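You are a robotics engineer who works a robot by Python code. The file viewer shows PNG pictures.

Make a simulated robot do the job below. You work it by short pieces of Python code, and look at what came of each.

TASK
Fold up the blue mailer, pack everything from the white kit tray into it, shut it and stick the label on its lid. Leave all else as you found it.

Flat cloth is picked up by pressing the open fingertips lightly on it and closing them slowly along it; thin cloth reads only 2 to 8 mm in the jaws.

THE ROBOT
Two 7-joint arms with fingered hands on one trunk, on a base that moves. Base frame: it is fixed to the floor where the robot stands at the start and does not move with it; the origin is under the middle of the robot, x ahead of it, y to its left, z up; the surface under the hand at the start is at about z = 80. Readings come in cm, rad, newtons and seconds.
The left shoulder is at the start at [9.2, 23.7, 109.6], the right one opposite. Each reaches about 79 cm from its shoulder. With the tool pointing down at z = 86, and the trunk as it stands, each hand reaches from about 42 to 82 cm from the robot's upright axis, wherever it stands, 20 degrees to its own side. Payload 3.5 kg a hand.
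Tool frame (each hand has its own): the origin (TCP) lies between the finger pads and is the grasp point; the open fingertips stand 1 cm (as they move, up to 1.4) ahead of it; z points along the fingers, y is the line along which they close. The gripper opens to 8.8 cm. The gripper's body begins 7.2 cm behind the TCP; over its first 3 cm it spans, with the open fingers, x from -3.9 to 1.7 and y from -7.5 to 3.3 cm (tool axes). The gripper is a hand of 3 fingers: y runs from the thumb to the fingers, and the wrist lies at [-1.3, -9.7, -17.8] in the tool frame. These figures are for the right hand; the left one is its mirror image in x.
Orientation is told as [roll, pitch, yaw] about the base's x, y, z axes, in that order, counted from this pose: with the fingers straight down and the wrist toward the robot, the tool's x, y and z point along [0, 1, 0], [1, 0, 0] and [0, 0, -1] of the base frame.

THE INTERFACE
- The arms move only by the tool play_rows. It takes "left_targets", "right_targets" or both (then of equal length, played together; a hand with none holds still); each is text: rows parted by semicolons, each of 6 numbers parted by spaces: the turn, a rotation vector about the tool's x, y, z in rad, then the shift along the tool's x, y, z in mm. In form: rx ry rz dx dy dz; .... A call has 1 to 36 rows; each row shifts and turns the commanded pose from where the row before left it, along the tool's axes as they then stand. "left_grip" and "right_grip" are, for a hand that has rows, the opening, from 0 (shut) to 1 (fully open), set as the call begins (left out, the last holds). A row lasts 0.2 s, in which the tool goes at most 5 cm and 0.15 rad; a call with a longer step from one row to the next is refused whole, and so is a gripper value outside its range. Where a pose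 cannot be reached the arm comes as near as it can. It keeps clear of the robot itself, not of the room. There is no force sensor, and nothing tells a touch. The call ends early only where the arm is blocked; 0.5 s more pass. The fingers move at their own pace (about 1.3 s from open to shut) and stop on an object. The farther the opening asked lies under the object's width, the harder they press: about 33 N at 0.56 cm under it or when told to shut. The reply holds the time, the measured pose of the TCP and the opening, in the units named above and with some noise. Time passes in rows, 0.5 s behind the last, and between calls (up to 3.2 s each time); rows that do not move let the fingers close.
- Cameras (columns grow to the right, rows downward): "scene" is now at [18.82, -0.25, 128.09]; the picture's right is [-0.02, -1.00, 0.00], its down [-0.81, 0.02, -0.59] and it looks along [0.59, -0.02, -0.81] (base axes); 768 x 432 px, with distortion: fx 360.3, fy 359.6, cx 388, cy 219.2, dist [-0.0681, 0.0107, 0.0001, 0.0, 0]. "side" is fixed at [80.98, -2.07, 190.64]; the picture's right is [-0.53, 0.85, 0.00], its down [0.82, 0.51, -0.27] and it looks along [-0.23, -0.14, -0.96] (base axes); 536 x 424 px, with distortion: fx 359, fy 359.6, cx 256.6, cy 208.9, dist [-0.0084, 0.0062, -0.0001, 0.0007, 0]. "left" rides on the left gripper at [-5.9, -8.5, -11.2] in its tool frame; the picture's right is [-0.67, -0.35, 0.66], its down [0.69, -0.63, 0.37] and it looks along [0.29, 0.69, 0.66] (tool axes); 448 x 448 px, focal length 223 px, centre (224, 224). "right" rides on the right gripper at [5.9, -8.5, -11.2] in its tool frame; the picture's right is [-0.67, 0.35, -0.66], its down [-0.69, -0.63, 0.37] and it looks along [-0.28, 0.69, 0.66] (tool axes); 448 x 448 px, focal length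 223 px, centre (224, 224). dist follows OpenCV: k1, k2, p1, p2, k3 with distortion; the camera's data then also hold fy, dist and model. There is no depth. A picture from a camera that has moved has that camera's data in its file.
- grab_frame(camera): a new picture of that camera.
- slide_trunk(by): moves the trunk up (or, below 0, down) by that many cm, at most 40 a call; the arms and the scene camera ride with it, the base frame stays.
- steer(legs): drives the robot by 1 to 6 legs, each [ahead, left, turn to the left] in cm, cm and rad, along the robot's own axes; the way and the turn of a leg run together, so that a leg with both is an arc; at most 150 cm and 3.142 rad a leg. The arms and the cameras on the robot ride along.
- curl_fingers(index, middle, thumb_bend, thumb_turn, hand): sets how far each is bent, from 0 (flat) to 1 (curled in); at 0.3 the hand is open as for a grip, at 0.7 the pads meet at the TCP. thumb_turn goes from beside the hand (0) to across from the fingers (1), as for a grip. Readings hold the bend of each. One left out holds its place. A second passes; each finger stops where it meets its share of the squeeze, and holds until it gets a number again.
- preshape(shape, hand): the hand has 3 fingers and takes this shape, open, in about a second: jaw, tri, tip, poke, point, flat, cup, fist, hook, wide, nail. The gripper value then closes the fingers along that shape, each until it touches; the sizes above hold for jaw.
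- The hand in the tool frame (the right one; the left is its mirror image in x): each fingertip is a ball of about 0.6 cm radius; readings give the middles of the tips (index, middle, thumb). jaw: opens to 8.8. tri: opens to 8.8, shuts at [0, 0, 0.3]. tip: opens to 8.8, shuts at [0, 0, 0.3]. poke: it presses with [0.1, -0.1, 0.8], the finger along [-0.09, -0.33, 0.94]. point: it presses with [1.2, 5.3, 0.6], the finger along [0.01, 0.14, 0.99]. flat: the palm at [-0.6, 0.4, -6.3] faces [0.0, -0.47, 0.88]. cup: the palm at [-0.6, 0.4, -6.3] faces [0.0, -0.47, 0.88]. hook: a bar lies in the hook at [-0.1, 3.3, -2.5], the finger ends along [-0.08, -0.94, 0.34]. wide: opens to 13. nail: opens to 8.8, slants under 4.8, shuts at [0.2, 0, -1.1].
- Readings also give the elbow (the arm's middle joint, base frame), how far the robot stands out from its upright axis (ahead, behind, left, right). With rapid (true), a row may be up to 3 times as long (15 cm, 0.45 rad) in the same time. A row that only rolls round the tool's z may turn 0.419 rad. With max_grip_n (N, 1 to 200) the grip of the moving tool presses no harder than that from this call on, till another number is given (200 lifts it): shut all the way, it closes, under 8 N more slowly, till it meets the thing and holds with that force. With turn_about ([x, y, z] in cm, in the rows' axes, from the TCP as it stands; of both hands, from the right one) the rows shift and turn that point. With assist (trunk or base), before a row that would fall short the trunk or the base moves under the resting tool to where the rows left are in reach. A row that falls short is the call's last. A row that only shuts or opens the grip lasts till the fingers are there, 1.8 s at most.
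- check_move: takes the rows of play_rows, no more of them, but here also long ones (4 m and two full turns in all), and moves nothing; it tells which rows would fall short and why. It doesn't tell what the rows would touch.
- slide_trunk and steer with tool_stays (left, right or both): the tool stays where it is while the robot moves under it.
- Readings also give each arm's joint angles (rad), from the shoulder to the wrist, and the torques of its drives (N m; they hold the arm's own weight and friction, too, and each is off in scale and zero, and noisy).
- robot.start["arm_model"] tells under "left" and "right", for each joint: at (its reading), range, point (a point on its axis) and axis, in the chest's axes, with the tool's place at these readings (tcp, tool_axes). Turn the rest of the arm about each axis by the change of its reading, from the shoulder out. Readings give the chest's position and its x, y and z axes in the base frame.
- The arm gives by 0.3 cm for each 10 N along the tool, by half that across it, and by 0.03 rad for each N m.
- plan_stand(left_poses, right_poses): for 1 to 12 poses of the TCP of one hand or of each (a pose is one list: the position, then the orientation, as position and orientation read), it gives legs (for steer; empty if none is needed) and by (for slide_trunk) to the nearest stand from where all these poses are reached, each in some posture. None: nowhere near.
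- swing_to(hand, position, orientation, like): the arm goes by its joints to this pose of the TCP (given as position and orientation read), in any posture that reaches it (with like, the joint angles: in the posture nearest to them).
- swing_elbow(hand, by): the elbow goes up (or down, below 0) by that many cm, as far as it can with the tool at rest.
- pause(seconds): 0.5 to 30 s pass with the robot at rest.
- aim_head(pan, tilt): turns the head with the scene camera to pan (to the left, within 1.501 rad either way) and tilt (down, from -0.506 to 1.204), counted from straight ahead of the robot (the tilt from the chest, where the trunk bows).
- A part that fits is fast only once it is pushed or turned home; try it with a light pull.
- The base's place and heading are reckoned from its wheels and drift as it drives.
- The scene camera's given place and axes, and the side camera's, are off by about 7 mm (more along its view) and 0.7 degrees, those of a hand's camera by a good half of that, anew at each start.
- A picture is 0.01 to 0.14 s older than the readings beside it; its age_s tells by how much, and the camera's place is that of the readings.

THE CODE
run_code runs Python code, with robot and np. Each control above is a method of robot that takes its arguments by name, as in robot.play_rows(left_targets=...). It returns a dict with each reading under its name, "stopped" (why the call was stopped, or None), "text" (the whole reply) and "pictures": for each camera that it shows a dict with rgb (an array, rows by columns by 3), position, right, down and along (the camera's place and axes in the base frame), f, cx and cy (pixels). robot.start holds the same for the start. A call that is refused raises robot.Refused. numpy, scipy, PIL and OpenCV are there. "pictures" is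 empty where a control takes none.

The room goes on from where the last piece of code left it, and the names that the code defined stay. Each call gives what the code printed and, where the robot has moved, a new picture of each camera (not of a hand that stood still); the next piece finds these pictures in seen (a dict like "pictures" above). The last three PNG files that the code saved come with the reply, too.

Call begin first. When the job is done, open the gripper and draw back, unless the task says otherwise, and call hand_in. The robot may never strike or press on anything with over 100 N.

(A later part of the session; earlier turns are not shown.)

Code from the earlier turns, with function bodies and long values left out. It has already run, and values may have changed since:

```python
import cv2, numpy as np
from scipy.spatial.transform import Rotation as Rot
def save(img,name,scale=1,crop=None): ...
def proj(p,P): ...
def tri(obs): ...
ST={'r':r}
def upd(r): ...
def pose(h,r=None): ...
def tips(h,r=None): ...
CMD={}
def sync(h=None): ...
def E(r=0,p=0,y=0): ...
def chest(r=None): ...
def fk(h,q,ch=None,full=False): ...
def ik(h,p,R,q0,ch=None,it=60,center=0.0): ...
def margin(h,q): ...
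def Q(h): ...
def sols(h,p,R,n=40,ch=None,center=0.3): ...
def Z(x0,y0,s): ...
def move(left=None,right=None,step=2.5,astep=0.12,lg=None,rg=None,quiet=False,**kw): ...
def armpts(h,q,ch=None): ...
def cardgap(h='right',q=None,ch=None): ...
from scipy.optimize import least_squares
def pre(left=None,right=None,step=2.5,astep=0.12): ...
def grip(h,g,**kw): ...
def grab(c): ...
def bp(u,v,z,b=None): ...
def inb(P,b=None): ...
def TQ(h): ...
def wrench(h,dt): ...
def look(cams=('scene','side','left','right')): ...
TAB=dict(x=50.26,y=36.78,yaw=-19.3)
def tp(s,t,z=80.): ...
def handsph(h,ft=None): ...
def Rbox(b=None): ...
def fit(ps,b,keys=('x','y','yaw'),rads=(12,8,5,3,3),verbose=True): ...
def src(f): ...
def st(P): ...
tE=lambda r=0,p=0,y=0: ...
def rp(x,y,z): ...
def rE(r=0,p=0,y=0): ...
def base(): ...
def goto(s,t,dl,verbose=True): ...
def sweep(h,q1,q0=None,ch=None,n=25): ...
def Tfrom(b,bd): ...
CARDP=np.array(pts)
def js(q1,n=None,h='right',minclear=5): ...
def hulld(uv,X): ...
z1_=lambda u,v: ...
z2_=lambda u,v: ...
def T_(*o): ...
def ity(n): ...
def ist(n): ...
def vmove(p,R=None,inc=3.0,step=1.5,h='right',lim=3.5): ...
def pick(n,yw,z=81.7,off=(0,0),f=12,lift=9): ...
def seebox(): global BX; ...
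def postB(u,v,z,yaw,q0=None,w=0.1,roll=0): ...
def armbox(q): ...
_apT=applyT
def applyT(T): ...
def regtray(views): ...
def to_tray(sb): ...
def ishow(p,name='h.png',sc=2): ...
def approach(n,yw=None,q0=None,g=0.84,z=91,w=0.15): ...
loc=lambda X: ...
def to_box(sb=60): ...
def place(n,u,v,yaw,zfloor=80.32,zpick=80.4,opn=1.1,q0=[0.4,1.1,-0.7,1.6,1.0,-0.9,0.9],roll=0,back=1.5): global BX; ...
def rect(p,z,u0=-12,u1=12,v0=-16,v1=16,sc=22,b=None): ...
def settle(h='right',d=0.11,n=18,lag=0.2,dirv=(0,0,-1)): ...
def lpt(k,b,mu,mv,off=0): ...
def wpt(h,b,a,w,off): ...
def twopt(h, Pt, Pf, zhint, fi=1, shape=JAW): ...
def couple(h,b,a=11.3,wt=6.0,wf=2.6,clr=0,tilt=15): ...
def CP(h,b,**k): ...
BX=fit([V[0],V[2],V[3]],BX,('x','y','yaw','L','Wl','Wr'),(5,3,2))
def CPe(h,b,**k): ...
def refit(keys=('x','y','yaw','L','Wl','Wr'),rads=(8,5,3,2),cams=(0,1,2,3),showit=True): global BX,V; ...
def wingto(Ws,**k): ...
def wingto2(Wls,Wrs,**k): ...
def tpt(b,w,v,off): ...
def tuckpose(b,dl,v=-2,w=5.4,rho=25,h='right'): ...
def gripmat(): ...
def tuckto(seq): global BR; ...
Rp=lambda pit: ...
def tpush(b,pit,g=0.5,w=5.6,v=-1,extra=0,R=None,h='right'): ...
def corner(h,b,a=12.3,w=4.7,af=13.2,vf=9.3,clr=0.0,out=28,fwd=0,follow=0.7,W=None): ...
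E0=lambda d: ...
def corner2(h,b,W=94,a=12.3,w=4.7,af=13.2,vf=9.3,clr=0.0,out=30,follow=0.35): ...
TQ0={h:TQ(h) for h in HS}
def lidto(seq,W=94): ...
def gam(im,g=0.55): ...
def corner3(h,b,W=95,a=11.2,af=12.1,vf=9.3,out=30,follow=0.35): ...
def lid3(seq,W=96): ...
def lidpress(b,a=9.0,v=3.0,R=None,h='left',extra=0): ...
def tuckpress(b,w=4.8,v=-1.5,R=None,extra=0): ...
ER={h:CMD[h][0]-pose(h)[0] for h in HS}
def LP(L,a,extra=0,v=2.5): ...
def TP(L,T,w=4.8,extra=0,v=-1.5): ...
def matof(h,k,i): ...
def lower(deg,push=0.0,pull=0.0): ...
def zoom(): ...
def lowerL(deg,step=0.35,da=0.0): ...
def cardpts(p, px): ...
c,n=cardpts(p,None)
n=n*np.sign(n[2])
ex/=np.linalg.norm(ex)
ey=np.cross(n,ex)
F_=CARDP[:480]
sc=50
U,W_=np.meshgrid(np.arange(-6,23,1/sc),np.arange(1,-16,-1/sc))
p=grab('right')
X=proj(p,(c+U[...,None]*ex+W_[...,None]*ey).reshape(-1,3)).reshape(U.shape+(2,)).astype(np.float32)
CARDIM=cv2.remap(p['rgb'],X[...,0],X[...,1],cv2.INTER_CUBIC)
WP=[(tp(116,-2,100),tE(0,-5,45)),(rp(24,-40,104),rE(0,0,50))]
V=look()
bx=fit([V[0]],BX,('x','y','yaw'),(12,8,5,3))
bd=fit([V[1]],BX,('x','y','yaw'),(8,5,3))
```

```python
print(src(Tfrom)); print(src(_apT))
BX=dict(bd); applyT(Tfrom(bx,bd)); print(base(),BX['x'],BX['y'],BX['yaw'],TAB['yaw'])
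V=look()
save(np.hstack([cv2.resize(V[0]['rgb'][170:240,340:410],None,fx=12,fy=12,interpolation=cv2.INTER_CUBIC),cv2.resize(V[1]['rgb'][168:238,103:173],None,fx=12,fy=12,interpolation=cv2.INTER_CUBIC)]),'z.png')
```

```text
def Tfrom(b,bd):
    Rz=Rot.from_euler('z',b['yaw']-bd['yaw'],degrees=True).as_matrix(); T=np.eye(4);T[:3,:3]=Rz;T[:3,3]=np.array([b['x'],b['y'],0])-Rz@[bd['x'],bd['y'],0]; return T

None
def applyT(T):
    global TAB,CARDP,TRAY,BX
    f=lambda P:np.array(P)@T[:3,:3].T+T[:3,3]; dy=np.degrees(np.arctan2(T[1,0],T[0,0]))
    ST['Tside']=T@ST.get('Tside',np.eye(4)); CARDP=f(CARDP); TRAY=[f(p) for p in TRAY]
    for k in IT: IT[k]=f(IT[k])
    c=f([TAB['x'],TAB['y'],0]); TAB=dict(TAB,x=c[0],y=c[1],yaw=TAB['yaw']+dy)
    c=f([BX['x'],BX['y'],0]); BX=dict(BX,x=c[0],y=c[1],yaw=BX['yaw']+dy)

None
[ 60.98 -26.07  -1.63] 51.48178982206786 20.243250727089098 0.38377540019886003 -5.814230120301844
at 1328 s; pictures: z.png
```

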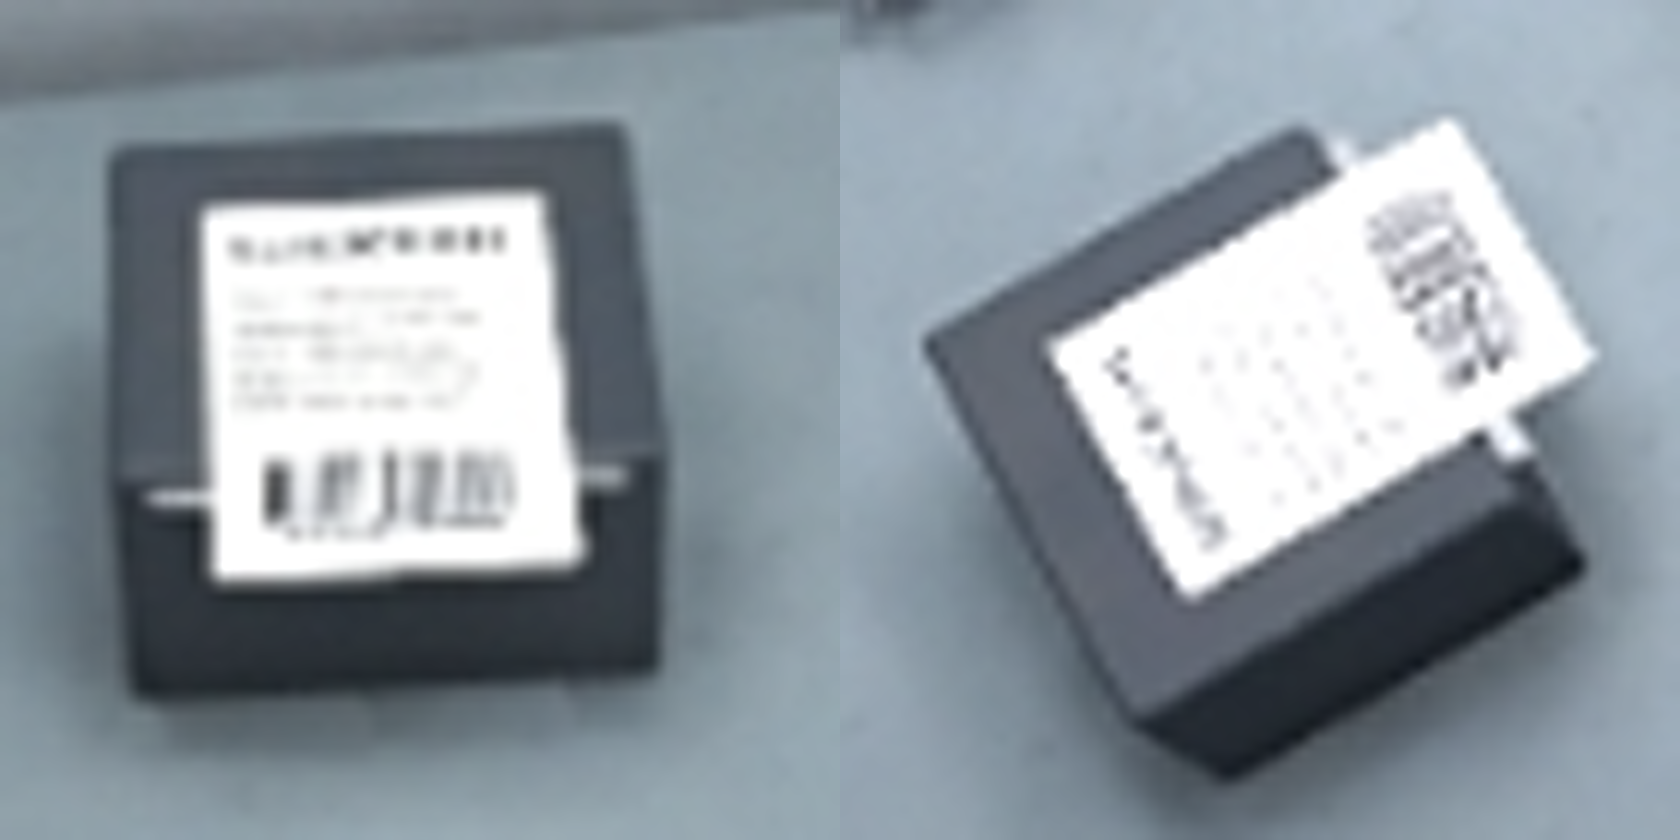

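```python
Za=Z(340,170,12); Zb=lambda u,v:Z(103,168,12)(u-840,v)
pairs={'NL':((213,583),(1602,355)),'NR':((585,566),(1450,117)),'FL':((199,206),(1187,603)),'FR':((543,191),(1046,343)),
 'bNL':((112,470),(1522,492)),'bNR':((668,447),(1305,125)),'bFL':((110,148),(1140,722)),'bFR':((626,122),(920,342)),'footNL':((132,700),(1590,568)),'barL':((145,499),(1528,455))}
PT={}
for k,(a,b_) in pairs.items():
    X,r=tri([(V[0],*Za(*a)),(V[1],*Zb(*b_))]); PT[k]=X; print(k,st(X),X[2].round(2),np.round(r,2))
print(np.linalg.norm(PT['NL']-PT['NR']),np.linalg.norm(PT['NL']-PT['FL']))
```

```text
NL [66.9 44.4] 87.52 [0.15 0.15]
NR [74.7 43.9] 87.18 [0.1 0.1]
FL [68.  56.1] 87.47 [0.18 0.18]
FR [75.8 55.3] 87.53 [0.11 0.11]
bNL [65.2 48. ] 87.58 [0.17 0.17]
bNR [77. 47.] 87.16 [0.23 0.23]
bFL [66.2 58.7] 87.28 [0.18 0.18]
bFR [78.2 57.9] 86.98 [0.18 0.18]
footNL [65.2 48.1] 80.19 [0.08 0.08]
barL [65.9 47.3] 87.35 [0.07 0.07]
7.811929433929053 11.79109998649744
at 1328 s; pictures: none, as the robot has not moved
```

```python
def labfit(P4):
    NL,NR,FL,FR=P4; c=(NL+NR+FL+FR)/4; d=(FL+FR-NL-NR); w=(NL+FL-NR-FR); yaw=np.degrees(np.arctan2(d[1]-w[0],d[0]+w[1]))
    return dict(x=c[0],y=c[1],z=c[2],yaw=yaw)
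LB=labfit([PT[k] for k in ('NL','NR','FL','FR')]); print(LB,LB['yaw']-TAB['yaw'])
def labp(u,v,dz=0,L=None): L=L or LB; return bp(u,v,L['z']+dz,L)
def labR(pit,rho=0,L=None): return E(0,pit,(L or LB)['yaw'])@Rot.from_euler('y',rho,degrees=True).as_matrix()
c0,C0=chest(); print(c0)
for dz in (0,-8,-16):
  for rho in (0,-15):
    ch=(c0+[0,0,dz],C0); R=labR(-58,rho); P=labp(-4.8,0)-R@[0,0,0.3]
    S_=sols('left',P,R,30,ch); wr=P+R@[1.3,-9.7,-17.8]
    print(dz,rho,'wrist',st(wr),wr[2].round(1))
    for q in S_[:4]: el=fk('left',q,ch,True)[2][3]; print('    ',q,'mg %.2f card %.1f'%(margin('left',q),cardgap('left',q,ch)),st(el),el[2].round())
```

```text
{'x': 75.09790604911586, 'y': -29.77932082344781, 'z': 87.42553796899301, 'yaw': -11.099859949897118} -5.2856298295952735
[ -2.   -11.61 131.66]
0 0 wrist [67.7 24.8] 88.8
0 -15 wrist [63.2 26.1] 88.3
-8 0 wrist [67.7 24.8] 88.8
-8 -15 wrist [63.2 26.1] 88.3
-16 0 wrist [67.7 24.8] 88.8
-16 -15 wrist [63.2 26.1] 88.3
at 1328 s; pictures: none, as the robot has not moved
```

```python
for ds,dz in ((14,-14),(14,-22),(22,-14),(22,-22)):
  for rho in (0,-15):
    ch=(c0+tp(ds,1,dz)-tp(0,0,0),C0); R=labR(-58,rho); P=labp(-4.8,0)-R@[0,0,0.3]
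    S_=sols('left',P,R,30,ch); print(ds,dz,rho)
    for q in S_[:3]: el=fk('left',q,ch,True)[2][3]; print('    ',q,'mg %.2f card %.1f'%(margin('left',q),cardgap('left',q,ch)),st(el),el[2].round())
```

```text
14 -14 0
     [ 0.94  0.16 -1.05  0.63  1.69  0.84 -1.07] mg 0.56 card 6.1 [53.9  2.7] 101.0
     [ 0.84  0.06 -0.63  0.63 -1.47 -0.66  2.43] mg 0.46 card 5.7 [55.3  1. ] 99.0
     [ 0.78 -0.15  0.06  0.62  0.45  0.43 -0.73] mg 0.25 card 4.0 [59.2 -1.1] 98.0
14 -14 -15
     [ 0.98  0.25 -1.22  0.61  1.5   0.73 -0.49] mg 0.58 card 9.9 [51.6  3.6] 102.0
     [ 0.85  0.15 -0.67  0.6   0.94  0.52 -0.37] mg 0.55 card 9.4 [52.9  1.6] 99.0
     [ 0.79 -0.05  0.03  0.6  -0.24  0.4   0.19] mg 0.35 card 7.8 [56.6 -0.2] 98.0
14 -22 0
     [ 0.98  0.34 -1.05  1.03  2.06  0.91 -1.47] mg 0.75 card 8.0 [48.8  4.2] 95.0
     [ 0.84  0.22 -0.7   1.03  1.91  0.71 -1.61] mg 0.62 card 7.5 [50.9  1.7] 91.0
     [ 0.81  0.18 -0.61  1.03 -0.93 -0.66  1.85] mg 0.58 card 7.4 [51.6  1.2] 91.0
14 -22 -15
     [ 1.13  0.49 -1.42  1.03  2.02  0.82 -0.86] mg 0.84 card 10.2 [46.  6.] 100.0
     [ 0.94  0.41 -0.98  1.03  1.88  0.58 -1.02] mg 0.81 card 10.2 [46.5  3.6] 95.0
     [ 0.81  0.27 -0.63  1.02  1.76  0.36 -1.14] mg 0.68 card 10.2 [48.8  1.4] 91.0
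22 -14 0
     [ 0.84  0.37 -0.99  0.85  1.68  0.76 -1.05] mg 0.77 card 5.9 [54.8  1.7] 100.0
     [ 0.72  0.23 -0.55  0.84  1.35  0.53 -1.02] mg 0.63 card 4.9 [57.2 -0.6] 97.0
     [ 0.74  0.27 -0.66  0.84 -1.4  -0.59  2.4 ] mg 0.60 card 5.2 [56.5 -0.1] 97.0
22 -14 -15
     [ 0.94  0.46 -1.27  0.76  1.47  0.73 -0.39] mg 0.73 card 9.2 [53.2  3.2] 102.0
     [ 0.78  0.35 -0.73  0.75  0.94  0.49 -0.23] mg 0.72 card 8.7 [54.6  0.8] 99.0
     [ 0.73  0.27 -0.49  0.75  0.57  0.4  -0.04] mg 0.67 card 8.1 [56.  -0.2] 97.0
22 -22 0
     [ 0.82  0.47 -0.83  1.17 -0.74 -0.72  2.02] mg 0.88 card 7.2 [51.5  1.5] 93.0
     [ 1.01  0.59 -1.22  1.18  2.12  0.93 -1.32] mg 0.74 card 7.5 [50.   4.1] 98.0
     [ 0.69  0.28 -0.44  1.16 -0.93 -0.47  1.67] mg 0.68 card 6.3 [55.3 -1. ] 89.0
22 -22 -15
     [ 1.01  0.66 -1.26  1.12  1.87  0.68 -0.74] mg 0.99 card 10.2 [48.3  3.8] 99.0
     [ 0.75  0.47 -0.64  1.11  1.7   0.3  -0.92] mg 0.87 card 10.2 [50.9  0.3] 92.0
     [ 0.74  0.45 -0.6   1.11 -1.32 -0.27  2.34] mg 0.66 card 10.2 [51.3  0.1] 91.0
at 1328 s; pictures: none, as the robot has not moved
```

```python
S_=sols('right',rp(15,-50,110),rE(0,0,10),40)
for q in S_[:6]:
    Pa,ra=armpts('right',q); N,C,r=handsph('right'); p_,R_=fk('right',q); X=np.vstack([Pa[8:],p_+C@R_.T]); rr=np.r_[ra[8:],r]; x_,y_,h_=ST['r']['robot x, y, heading']; Y=(X-[x_,y_,0])@Rot.from_euler('z',h_).as_matrix()
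    print(q,'mg %.2f'%margin('right',q),'x',(Y[:,0]-rr).min().round(),(Y[:,0]+rr).max().round(),'y',(Y[:,1]-rr).min().round(),'zmin',(Y[:,2]-rr).min().round(),'dq',np.abs(q-Q('right')).max().round(2)); sweep('right',q)
print(Q('right'))
```

```text
[ 1.92  0.96  2.16  2.26  1.1   1.83 -0.38] mg 0.26 x 0.0 30.0 y -58.0 zmin 109.0 dq 3.66
sweep s,t,z [ 79. -55. 103.] [123.  20. 180.] card 10.8 box 64.3
[ 1.75  0.86  2.16  2.26 -0.69 -2.09 -2.21] mg 0.25 x 0.0 33.0 y -58.0 zmin 109.0 dq 3.65
sweep s,t,z [ 84. -42. 103.] [132.  19. 181.] card 12.1 box 61.1
[-0.74  0.64  1.05  2.28 -2.22  1.77  2.15] mg 0.24 x -24.0 19.0 y -58.0 zmin 109.0 dq 5.1
sweep s,t,z [ 81. -27. 102.] [119.  15. 133.] card 7.0 box 54.4
[-0.68  0.61  1.07  2.28  2.03 -1.87  0.15] mg 0.23 x -22.0 19.0 y -58.0 zmin 109.0 dq 2.57
sweep s,t,z [ 81. -27. 103.] [119.   5. 133.] card 16.0 box 50.7
[ 0.29  2.52 -1.55  2.3  -2.06 -0.53 -2.4 ] mg 0.05 x -8.0 19.0 y -58.0 zmin 109.0 dq 4.94
sweep s,t,z [ 99. -27. 102.] [124.  -0. 133.] card 17.3 box 66.7
[ 0.61  2.53 -1.73  2.3   0.42  0.38  0.86] mg 0.04 x -13.0 19.0 y -58.0 zmin 109.0 dq 2.45
sweep s,t,z [ 99. -27. 103.] [119.  -0. 133.] card 17.3 box 66.7
[ 0.67  2.08 -1.5   2.21  2.88 -0.39 -1.57]
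at 1328 s; pictures: none, as the robot has not moved
```

```python
x_,y_,h_=ST['r']['robot x, y, heading']; inr=lambda X:(np.array(X)-[x_,y_,0])@Rot.from_euler('z',h_).as_matrix()
for q in ([-0.3,0.6,-0.3,1.2,1.5,-0.6,-0.3],[-0.45,0.7,-0.4,1.3,1.6,-0.7,-0.3],[-0.3,0.8,-0.7,1.2,1.7,-0.6,-0.5]):
    q=np.array(q); p_,R_,P_,_=fk('right',q,None,True); print(q,'tcp',inr(p_),'elb',inr(P_[3]),'wr',inr(P_[5])); sweep('right',q)
```

```text
[-0.3  0.6 -0.3  1.2  1.5 -0.6 -0.3] tcp [ 18.08 -35.83  67.34] elb [ -5.82 -40.31 106.94] wr [ 13.02 -43.43  85.46]
sweep s,t,z [ 94. -20.  66.] [116.   9. 127.] card -0.4 box 57.9
[-0.45  0.7  -0.4   1.3   1.6  -0.7  -0.3 ] tcp [  6.78 -34.5   67.94] elb [ -9.99 -42.16 109.77] wr [  6.07 -43.72  86.  ]
sweep s,t,z [ 94. -26.  67.] [116.   3. 127.] card 5.5 box 59.0
[-0.3  0.8 -0.7  1.2  1.7 -0.6 -0.5] tcp [  5.14 -35.4   65.87] elb [ -5.82 -44.29 110.04] wr [  6.96 -43.65  84.31]
sweep s,t,z [ 94. -26.  65.] [116.   2. 127.] card 6.6 box 62.4
at 1328 s; pictures: none, as the robot has not moved
```

```python
goto(61,-37,0)
qD=np.array([-0.35,0.75,-0.6,1.25,1.65,-0.6,-0.45]); js(qD,minclear=8)
goto(78,-37,0)
move(left=[CMD['left'][0]+[0,0,3]],quiet=True)
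upd(robot.slide_trunk(by=-19)); sync(); print(chest()[0],st(pose('left')[0]),pose('left')[0][2],st(pose('right')[0]),pose('right')[0][2],ST['r']['stands out'])
goto(78.5,-26,0); upd(robot.aim_head(pan=0.2,tilt=0.7)); print(cardgap('left'),cardgap('right'))
```

```text
base [ 61.14 -37.38  -0.26]
sweep s,t,z [ 93. -36.  66.] [115.  -8. 127.] card 15.6 box 63.1
at [ 94.3 -30.1] 65.77 q [-0.35  0.75 -0.59  1.24  1.67 -0.6  -0.47] card 29.1
base [ 78.34 -36.62   0.49]
[ -9.6  -28.14 112.49] [54.4  2.5] 98.32 [111.6 -29.4] 46.88 [43.5, 24.4, 58.6, 49.5]
base [ 78.26 -25.52  -0.37]
14.090635883058734 23.54934054952731
at 1343 s; pictures: scene, right, left, side
```

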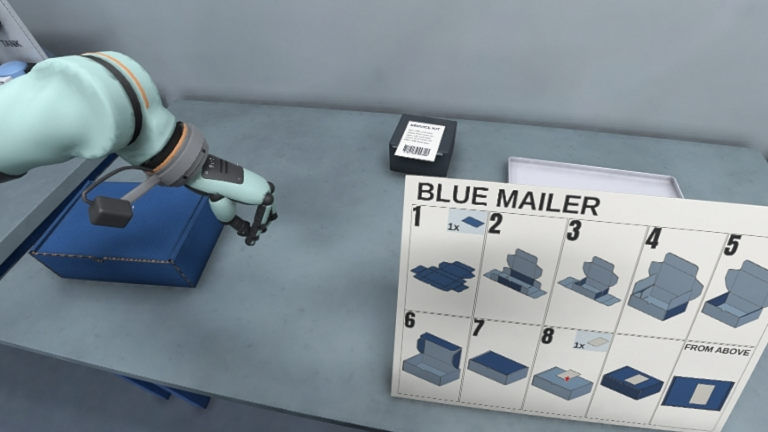

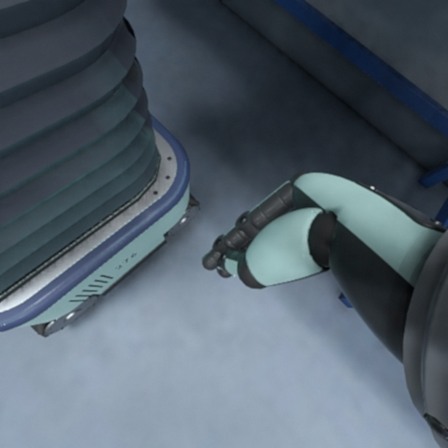

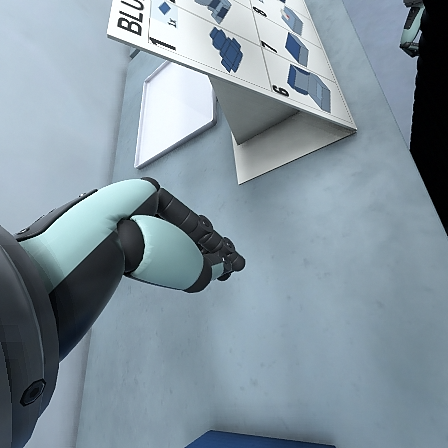

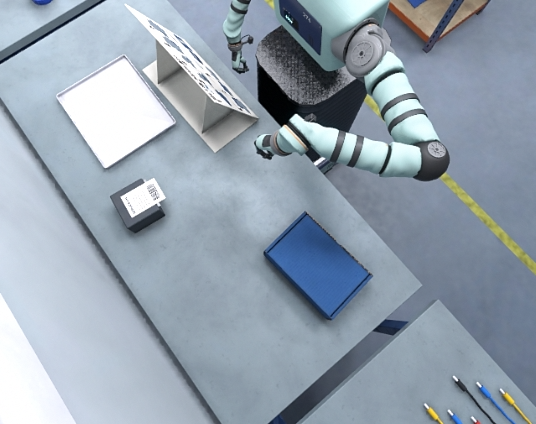

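```python
V=look(); bx=fit([V[0]],BX,('x','y','yaw'),(12,8,5,3)); print(st([bx['x'],bx['y'],0]),bx['yaw']-BX['yaw'])
RLB=labR(-55,-15); P=labp(-13,3,6)
q1,e=ik('left',P,RLB,np.array([1.05,0.6,-1.3,1.2,1.85,0.75,-0.75]),None,100); print(q1,e,Q('left')); sweep('left',q1)
# a way-point high over the free part of the table
qm,e=ik('left',tp(56,26,101),labR(-45,-20),q1,None,100); print(qm,e); sweep('left',qm); sweep('left',q1,qm)
```

```text
{'x': 51.12, 'y': 20.5, 'yaw': 0.87, 'F': 89.92, 'z': 80.3, 'B': 90.07, 'Sl': 90.0, 'Sr': 90.0, 'L': 90.0, 'EFl': 90.0, 'EFr': 90.0, 'EBl': 90.0, 'EBr': 90.0, 'T': 90.0, 'Wl': 88.0, 'Wr': 88.0, 'Il': 180.0, 'Ir': 180.0} n [158] med 0.69
[23.8 21. ] 0.48958605077773565
[ 1.07  0.95 -1.22  1.81  2.22  0.98 -1.33] 1.511606119324866e-05 [ 1.05  1.59 -0.71  2.25  2.15 -1.31  0.27]
sweep s,t,z [43.  3. 90.] [ 72.  38. 123.] card 5.6 box 9.2
[ 1.    1.64 -1.13  2.33  2.53  0.75 -1.1 ] 0.00027965955812467216
sweep s,t,z [42.  2. 98.] [ 66.  27. 123.] card 7.2 box 15.1
sweep s,t,z [42.  3. 90.] [ 71.  38. 111.] card 7.6 box 9.2
at 1343 s; pictures: none, as the robot has not moved
```

```python
move(left=[tp(50,18,100)],lg=0.5,max_grip_n=200)
js(q1,h='left',minclear=5); upd(robot.pause(seconds=0.5))
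V=look(); LV=[V[2]]
def lcorners(L=None): return np.array([labp(-6,4,0,L),labp(-6,-4,0,L),labp(6,-4,0,L),labp(6,4,0,L)])
def lshow(p,L=None,sc=2,name='h.png'):
    im=cv2.resize(p['rgb'],None,fx=sc,fy=sc,interpolation=cv2.INTER_CUBIC); X=((proj(p,lcorners(L))+0.5)*sc*8).astype(np.int32); cv2.polylines(im,[X],True,(255,0,0),1,cv2.LINE_AA,3)
    if name: save(im,name)
    return im
lshow(V[2]);
```

```text
left at [45.41 -5.38 99.93] err [-0.1  -0.08 -0.07] rot err [0.  0.2 0. ] w 4.14 elb [22.68, 20.66, 116.77] mg 0.49
sweep s,t,z [38.  7. 90.] [ 71.  40. 124.] card 7.3 box 9.1
at [67.5 37.3] 93.26 q [ 1.08  0.95 -1.24  1.83  2.22  1.   -1.33] card 23.5
at 1350 s; pictures: scene, left, side, h.png
```

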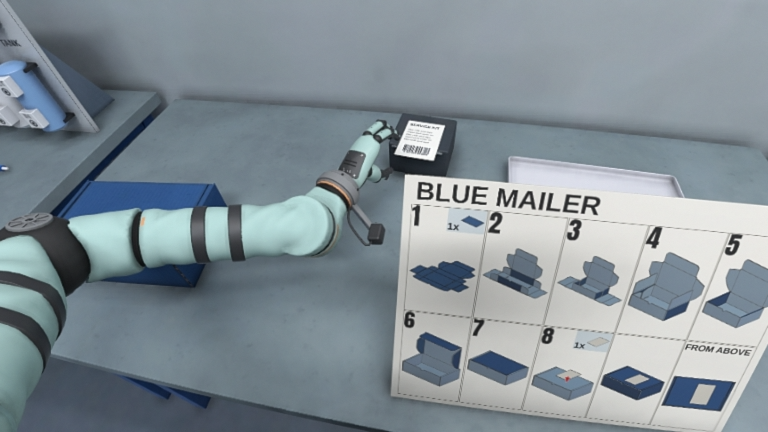

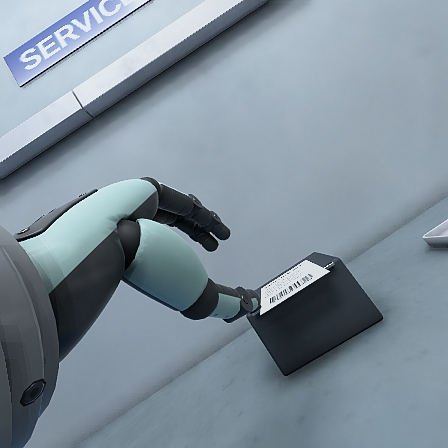

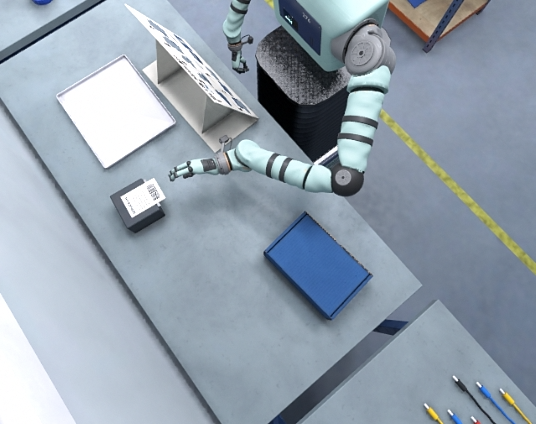

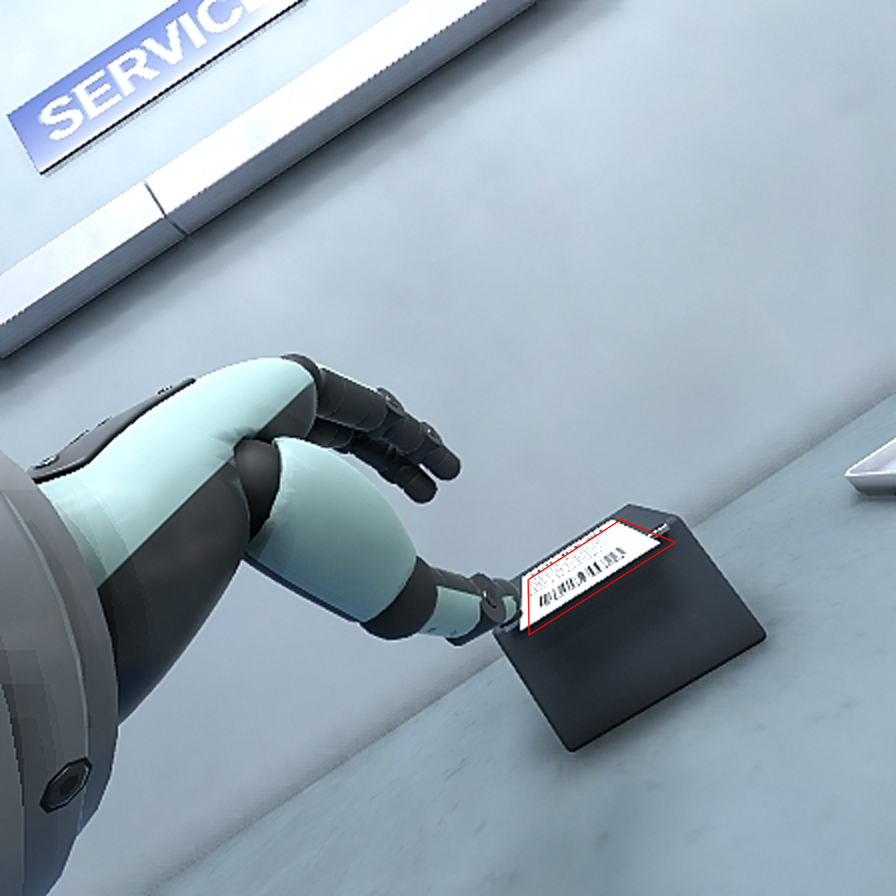

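```python
move(left=[(labp(-9,3.5,10),labR(-35,-15))]); upd(robot.pause(seconds=0.5)); V=look(); LV.append(V[2])
def lcorners(L=None,Ln=6.0,Wd=4.0):
    L=L or LB; R=Rot.from_euler('ZYX',[L['yaw'],L.get('pitch',0),L.get('roll',0)],degrees=True).as_matrix(); Ln=L.get('hl',Ln); Wd=L.get('hw',Wd)
    return np.array([[-Ln,Wd,0],[-Ln,-Wd,0],[Ln,-Wd,0],[Ln,Wd,0]])@R.T+[L['x'],L['y'],L['z']]
def ledges(p,L,rad=6):
    g=cv2.GaussianBlur(p['rgb'].min(2).astype(np.float32),(0,0),0.6); C=proj(p,lcorners(L)); c=C.mean(0); out=[]
    for i in range(4):
        a,b=C[i],C[(i+1)%4]; d=b-a; n=np.array([d[1],-d[0]])/np.linalg.norm(d); n*=np.sign(n@(a-c))
        for t in np.linspace(0.08,0.92,14):
            x=a+d*t; s=np.arange(-rad,rad+0.01,0.25); P=(x+s[:,None]*n).astype(np.float32)
            if P.min()<1 or P[:,0].max()>g.shape[1]-2 or P[:,1].max()>g.shape[0]-2: continue
            v=cv2.remap(g,P[None,:,0],P[None,:,1],cv2.INTER_LINEAR)[0]; gr=v[:-4]-v[4:]
            ok=[j for j in range(1,len(gr)-1) if gr[j]>=gr[j-1] and gr[j]>gr[j+1] and gr[j]>25 and v[max(0,j-4):j+1].max()>170]
            if not ok: continue
            j=max(ok,key=lambda j:gr[j]+2*s[j+2]); out.append((i,x+s[j+2]*n))
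    return out
def lfit(views,L,keys=('x','y','z','yaw'),rads=(10,5,3,2),verbose=True):
    L=dict(L)
    for rad in rads:
        O=[(p,ledges(p,L,rad)) for p in views]; x0=np.array([L.get(k,{'hl':6.,'hw':4.}.get(k,0.)) for k in keys],float)
        def f(x):
            LL=dict(L,**dict(zip(keys,x))); r=list((x-x0)*0.05)
            for p,o in O:
                C=proj(p,lcorners(LL))
                for i,X in o: a,b=C[i],C[(i+1)%4]; d=(b-a)/np.linalg.norm(b-a); r.append(d[0]*(X-a)[1]-d[1]*(X-a)[0])
            return np.array(r)
        so=least_squares(f,x0,loss='cauchy',f_scale=max(0.5,rad/5)); L.update(dict(zip(keys,map(float,so.x))))
    if verbose: print({k:round(float(v),2) for k,v in L.items()},[len(o) for p,o in O],'med %.2f'%np.median(np.abs(so.fun)))
    return L
LB=lfit(LV,LB); lfit(LV,LB,('x','y','z','yaw','pitch','hl','hw'),(3,2)); lfit([V[0]],LB,('x','y','yaw'),(5,3,2))
save(np.hstack([lshow(p,name=None) for p in LV]),'h.png')
```

```text
left at [ 67.3  -24.41  97.53] err [0.36 0.2  0.1 ] rot err [-0.2  0.1  0.2] w 4.37 elb [36.95, 3.13, 122.71] mg 0.00
{'x': 74.99, 'y': -29.21, 'z': 87.79, 'yaw': -11.37} [42, 28] med 0.12
{'x': 74.5, 'y': -29.31, 'z': 87.87, 'yaw': -11.21, 'pitch': -0.66, 'hl': 5.57, 'hw': 3.77} [56, 56] med 0.16
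{'x': 75.0, 'y': -29.38, 'z': 87.79, 'yaw': -11.73} [56] med 0.62
at 1352 s; pictures: scene, left, side, h.png
```

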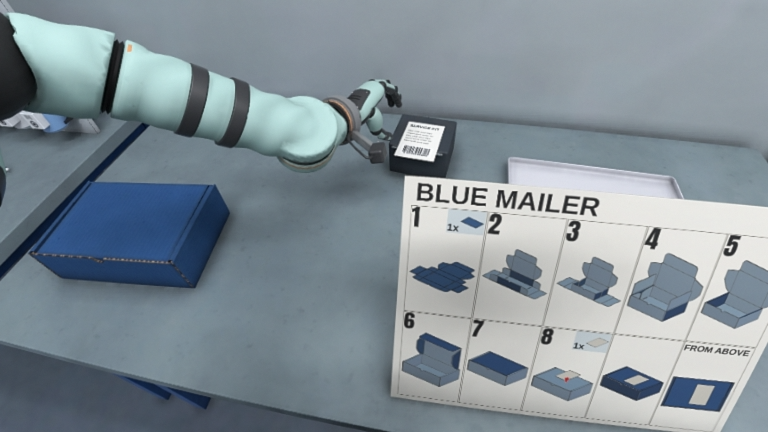

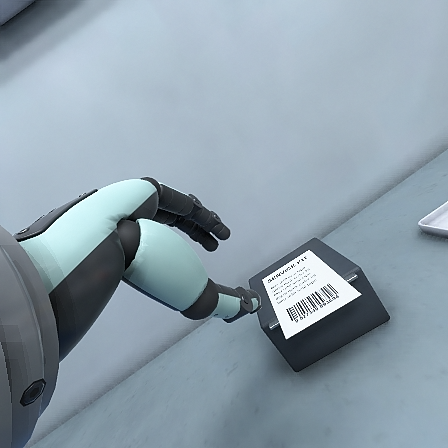

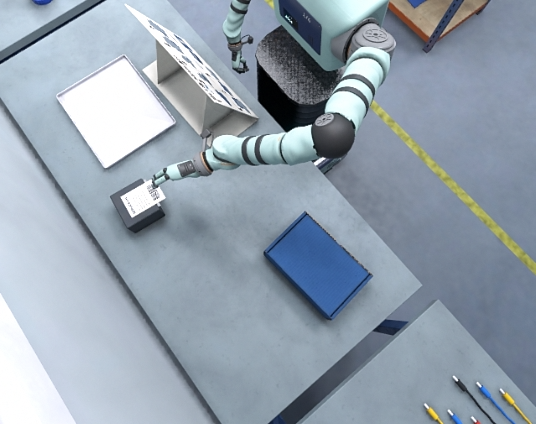

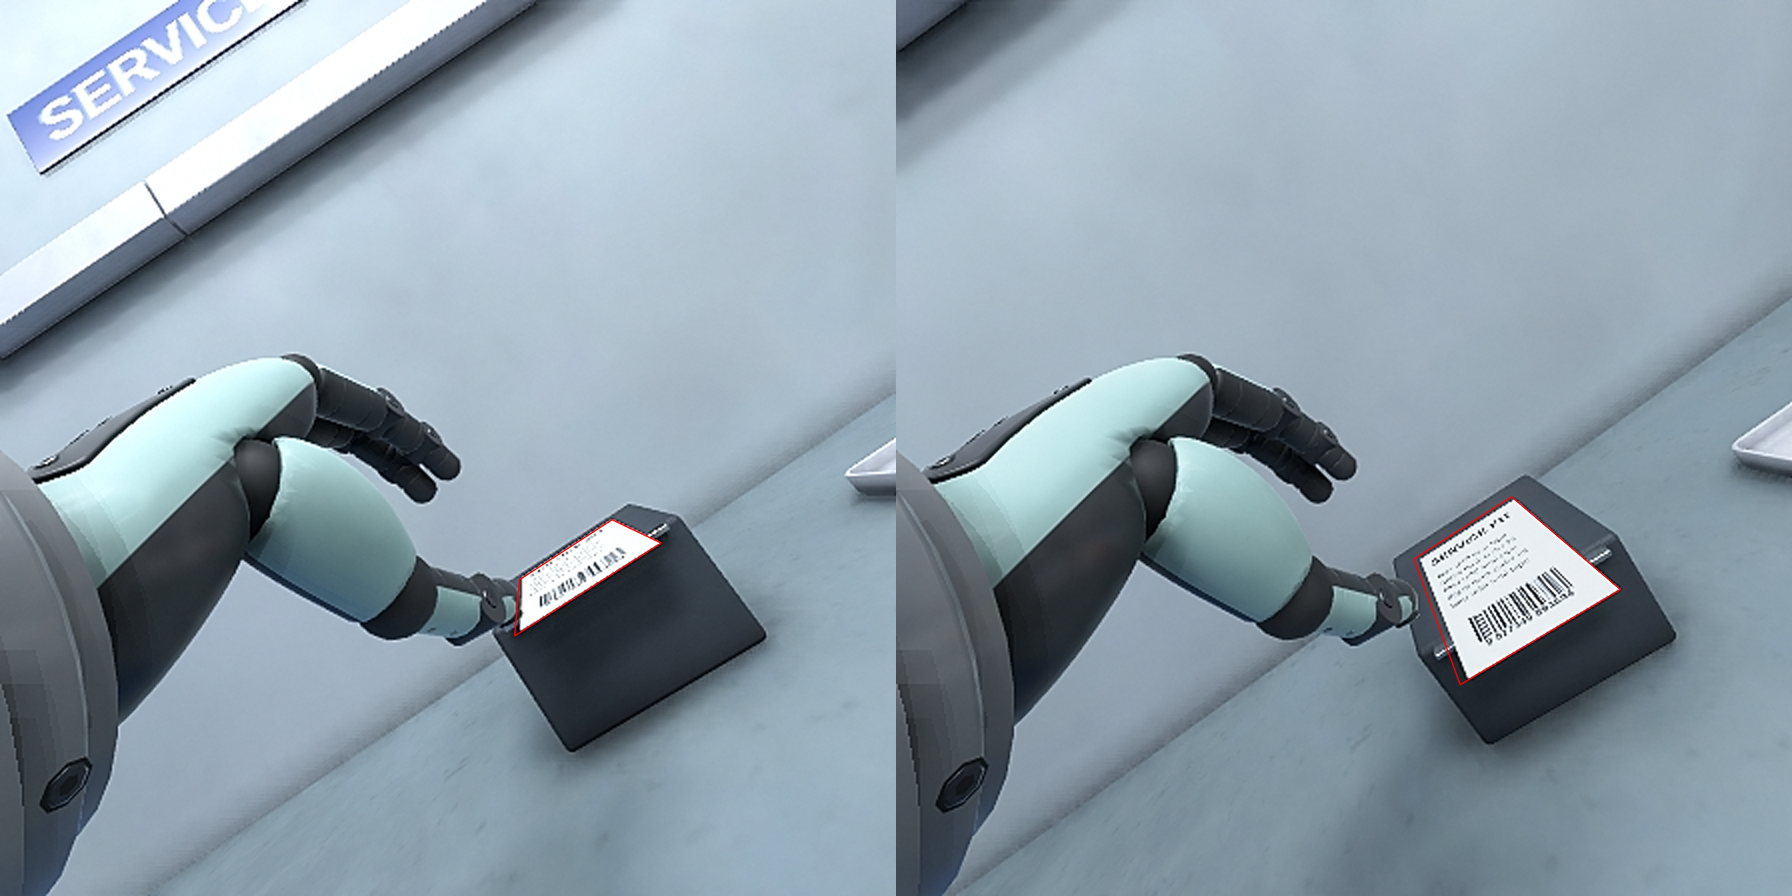

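```python
LB=lfit(LV,dict(LB,hl=5.65,hw=3.8),('x','y','z','yaw'),(4,3,2))
js(q1,h='left',minclear=3)
RLB=labR(-60,-12); PG=labp(-5.65+1.5,0.1,0.0)-RLB@[0,0,0.3]; ax_=Rbox(LB)@[1,0,0]
WP=[(PG-ax_*5.5+[0,0,0.6],RLB)]; pre(left=WP+[(PG,RLB)])
move(left=WP,lg=0.38,step=1.5); ER['left']=CMD['left'][0]-pose('left')[0]; print(cardgap('left'))
V=look(); LV.append(V[2]); LB=lfit(LV,LB,('x','y','z','yaw'),(3,2)); print(inb(tips('left'),LB)-[0,0,LB['z']]); lshow(V[2]);
```

```text
{'x': 74.57, 'y': -29.32, 'z': 87.83, 'yaw': -11.33, 'hl': 5.65, 'hw': 3.8} [56, 56] med 0.25
sweep s,t,z [54. 13. 90.] [ 73.  45. 111.] card 6.0 box 9.3
at [67.5 37.6] 93.13 q [ 1.07  0.95 -1.23  1.81  2.22  0.99 -1.33] card 23.5
pre left maxerr 0.00 min margin 0.73 card 7.5 qend [ 1.09  0.63 -1.24  1.28  1.92  0.89 -1.06]
left at [ 65.07 -27.06  88.69] err [0.18 0.16 0.11] rot err [-0.1 -0.2 -0.1] w 3.31 elb [32.87, 5.36, 98.06] mg 0.92
7.620853273932848
{'x': 74.55, 'y': -29.32, 'z': 87.84, 'yaw': -11.29, 'hl': 5.65, 'hw': 3.8} [56, 56, 13] med 0.26
[[ -8.4   -0.14   2.69]
 [ -8.18   1.16   2.54]
 [-10.64   0.33  -1.34]]
at 1356 s; pictures: scene, left, side, h.png
```

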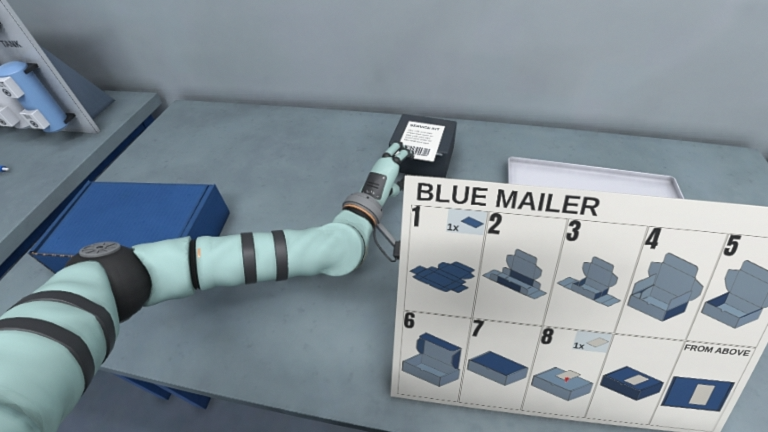

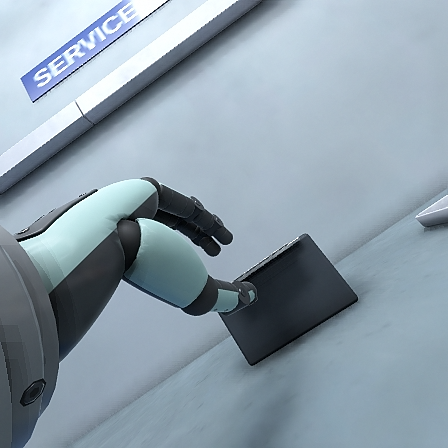

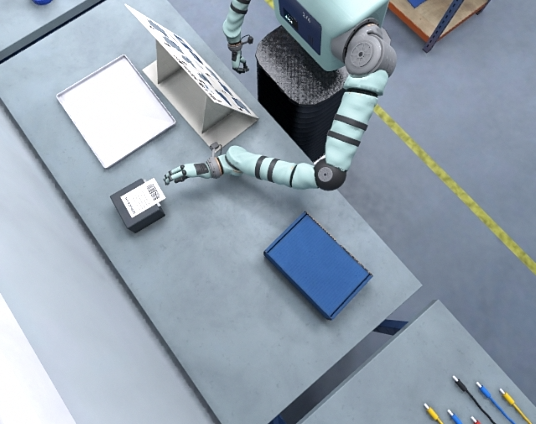

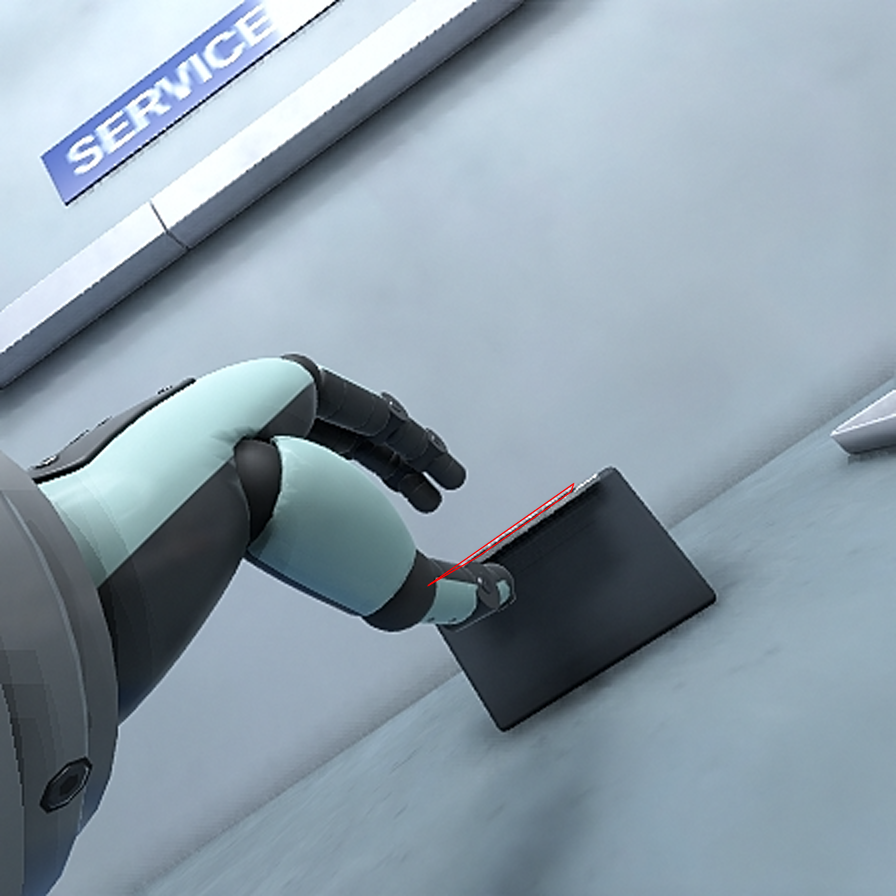

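```python
PG=labp(-5.65+1.5,0.1,0.0)-RLB@[0,0,0.3]
move(left=[(PG-ax_*3+ER['left'],RLB),(PG+ER['left'],RLB)],step=0.8); print(inb(tips('left'),LB)-[0,0,LB['z']])
V=look(); lshow(V[2],sc=3);
```

```text
left at [ 70.32 -28.22  88.02] err [0.24 0.23 0.14] rot err [-0.1 -0.2 -0.1] w 3.31 elb [34.76, 1.23, 98.41] mg 0.96
[[-3.03 -0.25  2.02]
 [-2.8   1.05  1.87]
 [-5.26  0.22 -2.01]]
at 1358 s; pictures: scene, left, side, h.png
```

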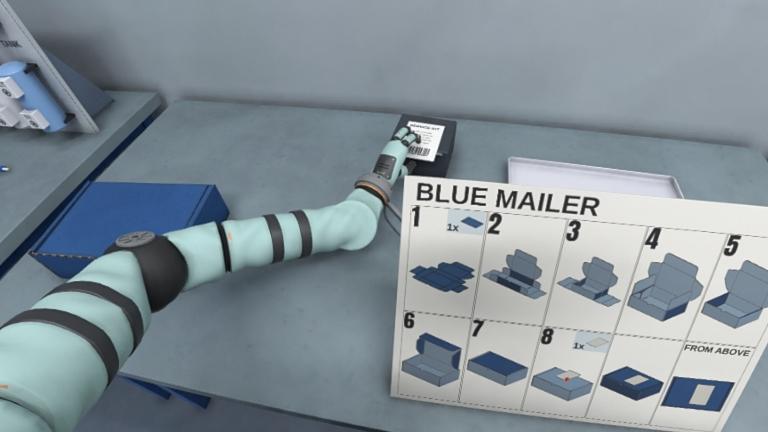

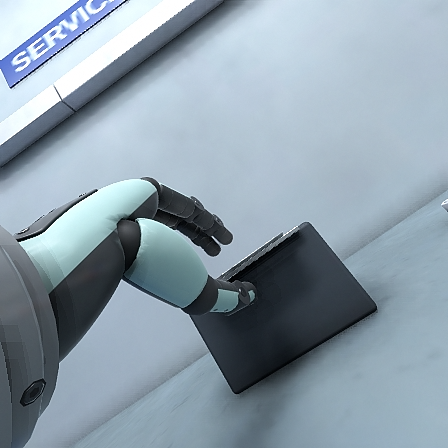

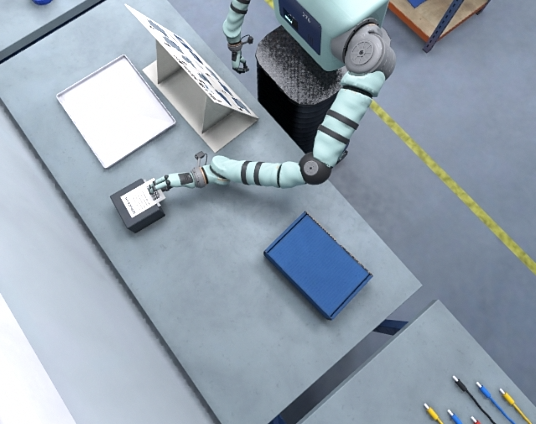

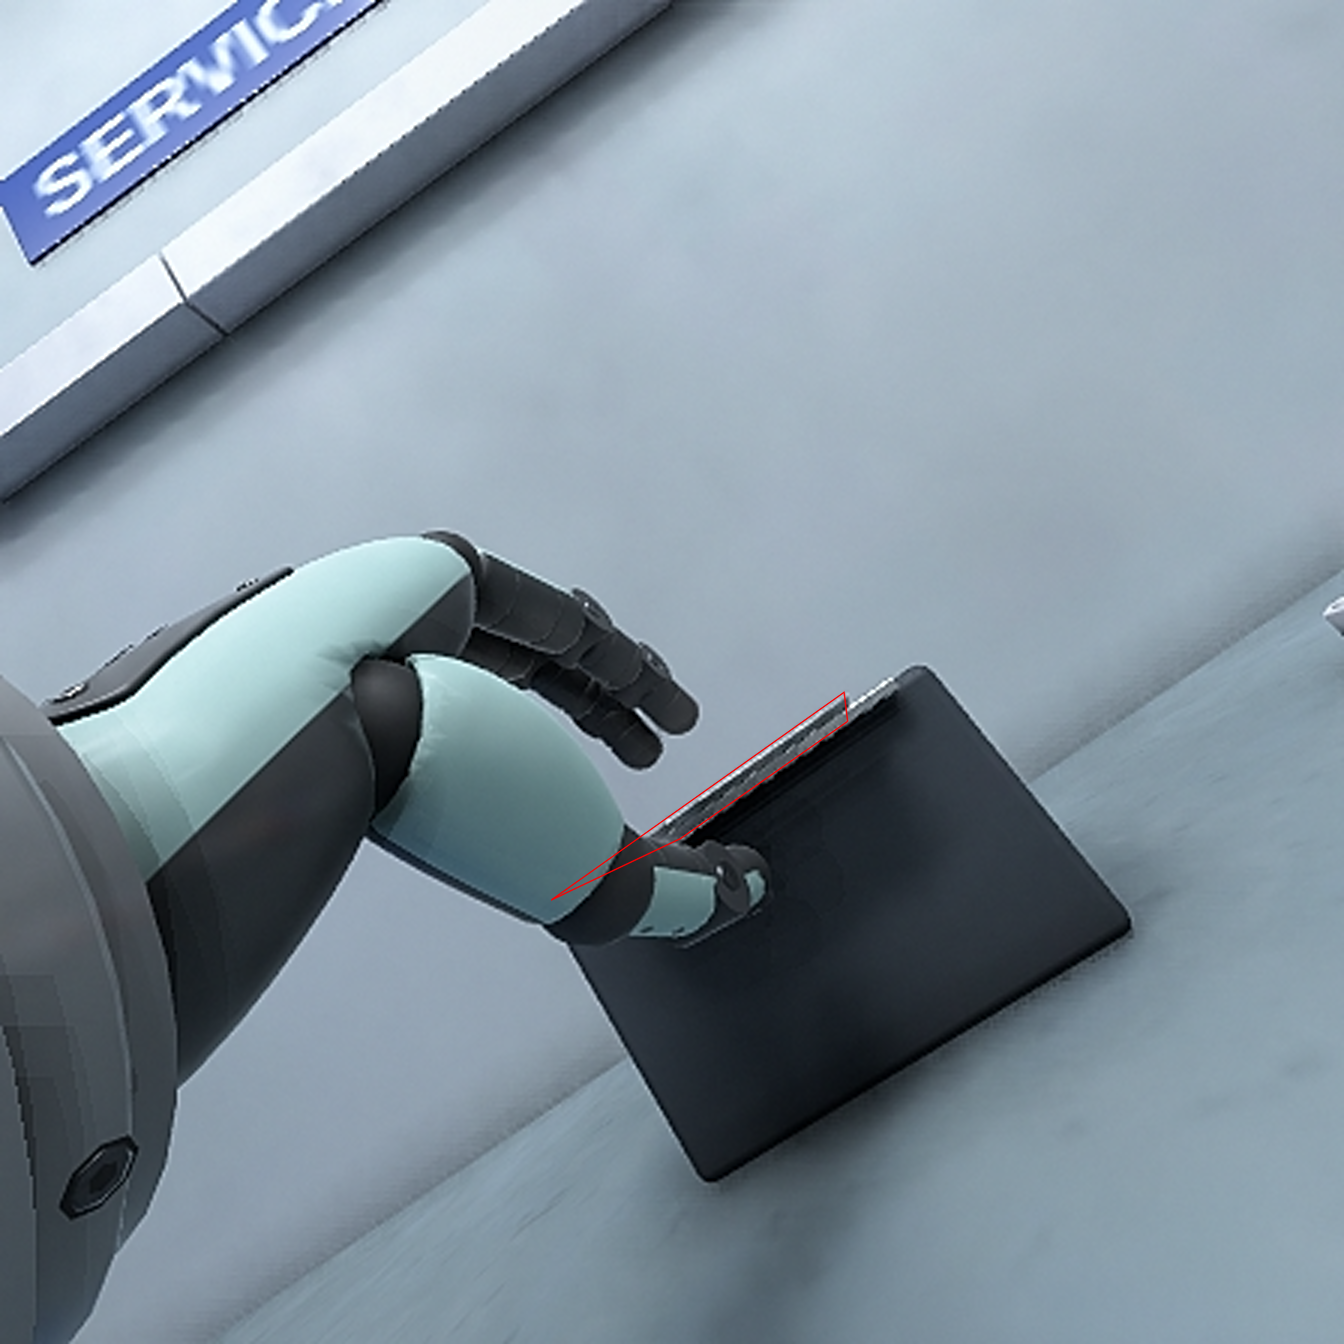

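```python
S0=grab('side'); TQ0['left']=TQ('left')
grip('left',0.0,max_grip_n=9); upd(robot.pause(seconds=0.7))
print(ST['r']['left_gripper_width'],ST['r']['left_fingertips'],inb(tips('left'),LB)-[0,0,LB['z']],wrench('left',TQ('left')-TQ0['left']))
def lview():
    global V
    V=look(); a=cv2.resize(V[2]['rgb'][140:380,130:370],None,fx=3.5,fy=3.5,interpolation=cv2.INTER_CUBIC)
    c=proj(V[1],np.array([pose('left')[0]]))[0].astype(int); x0,y0=max(0,c[0]-50),max(0,c[1]-40); b_=cv2.resize(V[1]['rgb'][y0:y0+84,x0:x0+84],None,fx=10,fy=10,interpolation=cv2.INTER_CUBIC)
    save(np.hstack([a,b_]),'z.png')
lview()
```

```text
0.02 [[-0.37, 0.26, 0.36], [0.93, 0.57, 0.23], [0.03, -0.67, 0.34]] [[-4.06 -0.14  0.31]
 [-3.78  1.15  0.51]
 [-4.46  0.25 -0.53]] [-2.52  1.63  2.5 ]
at 1361 s; pictures: scene, left, side, z.png
```

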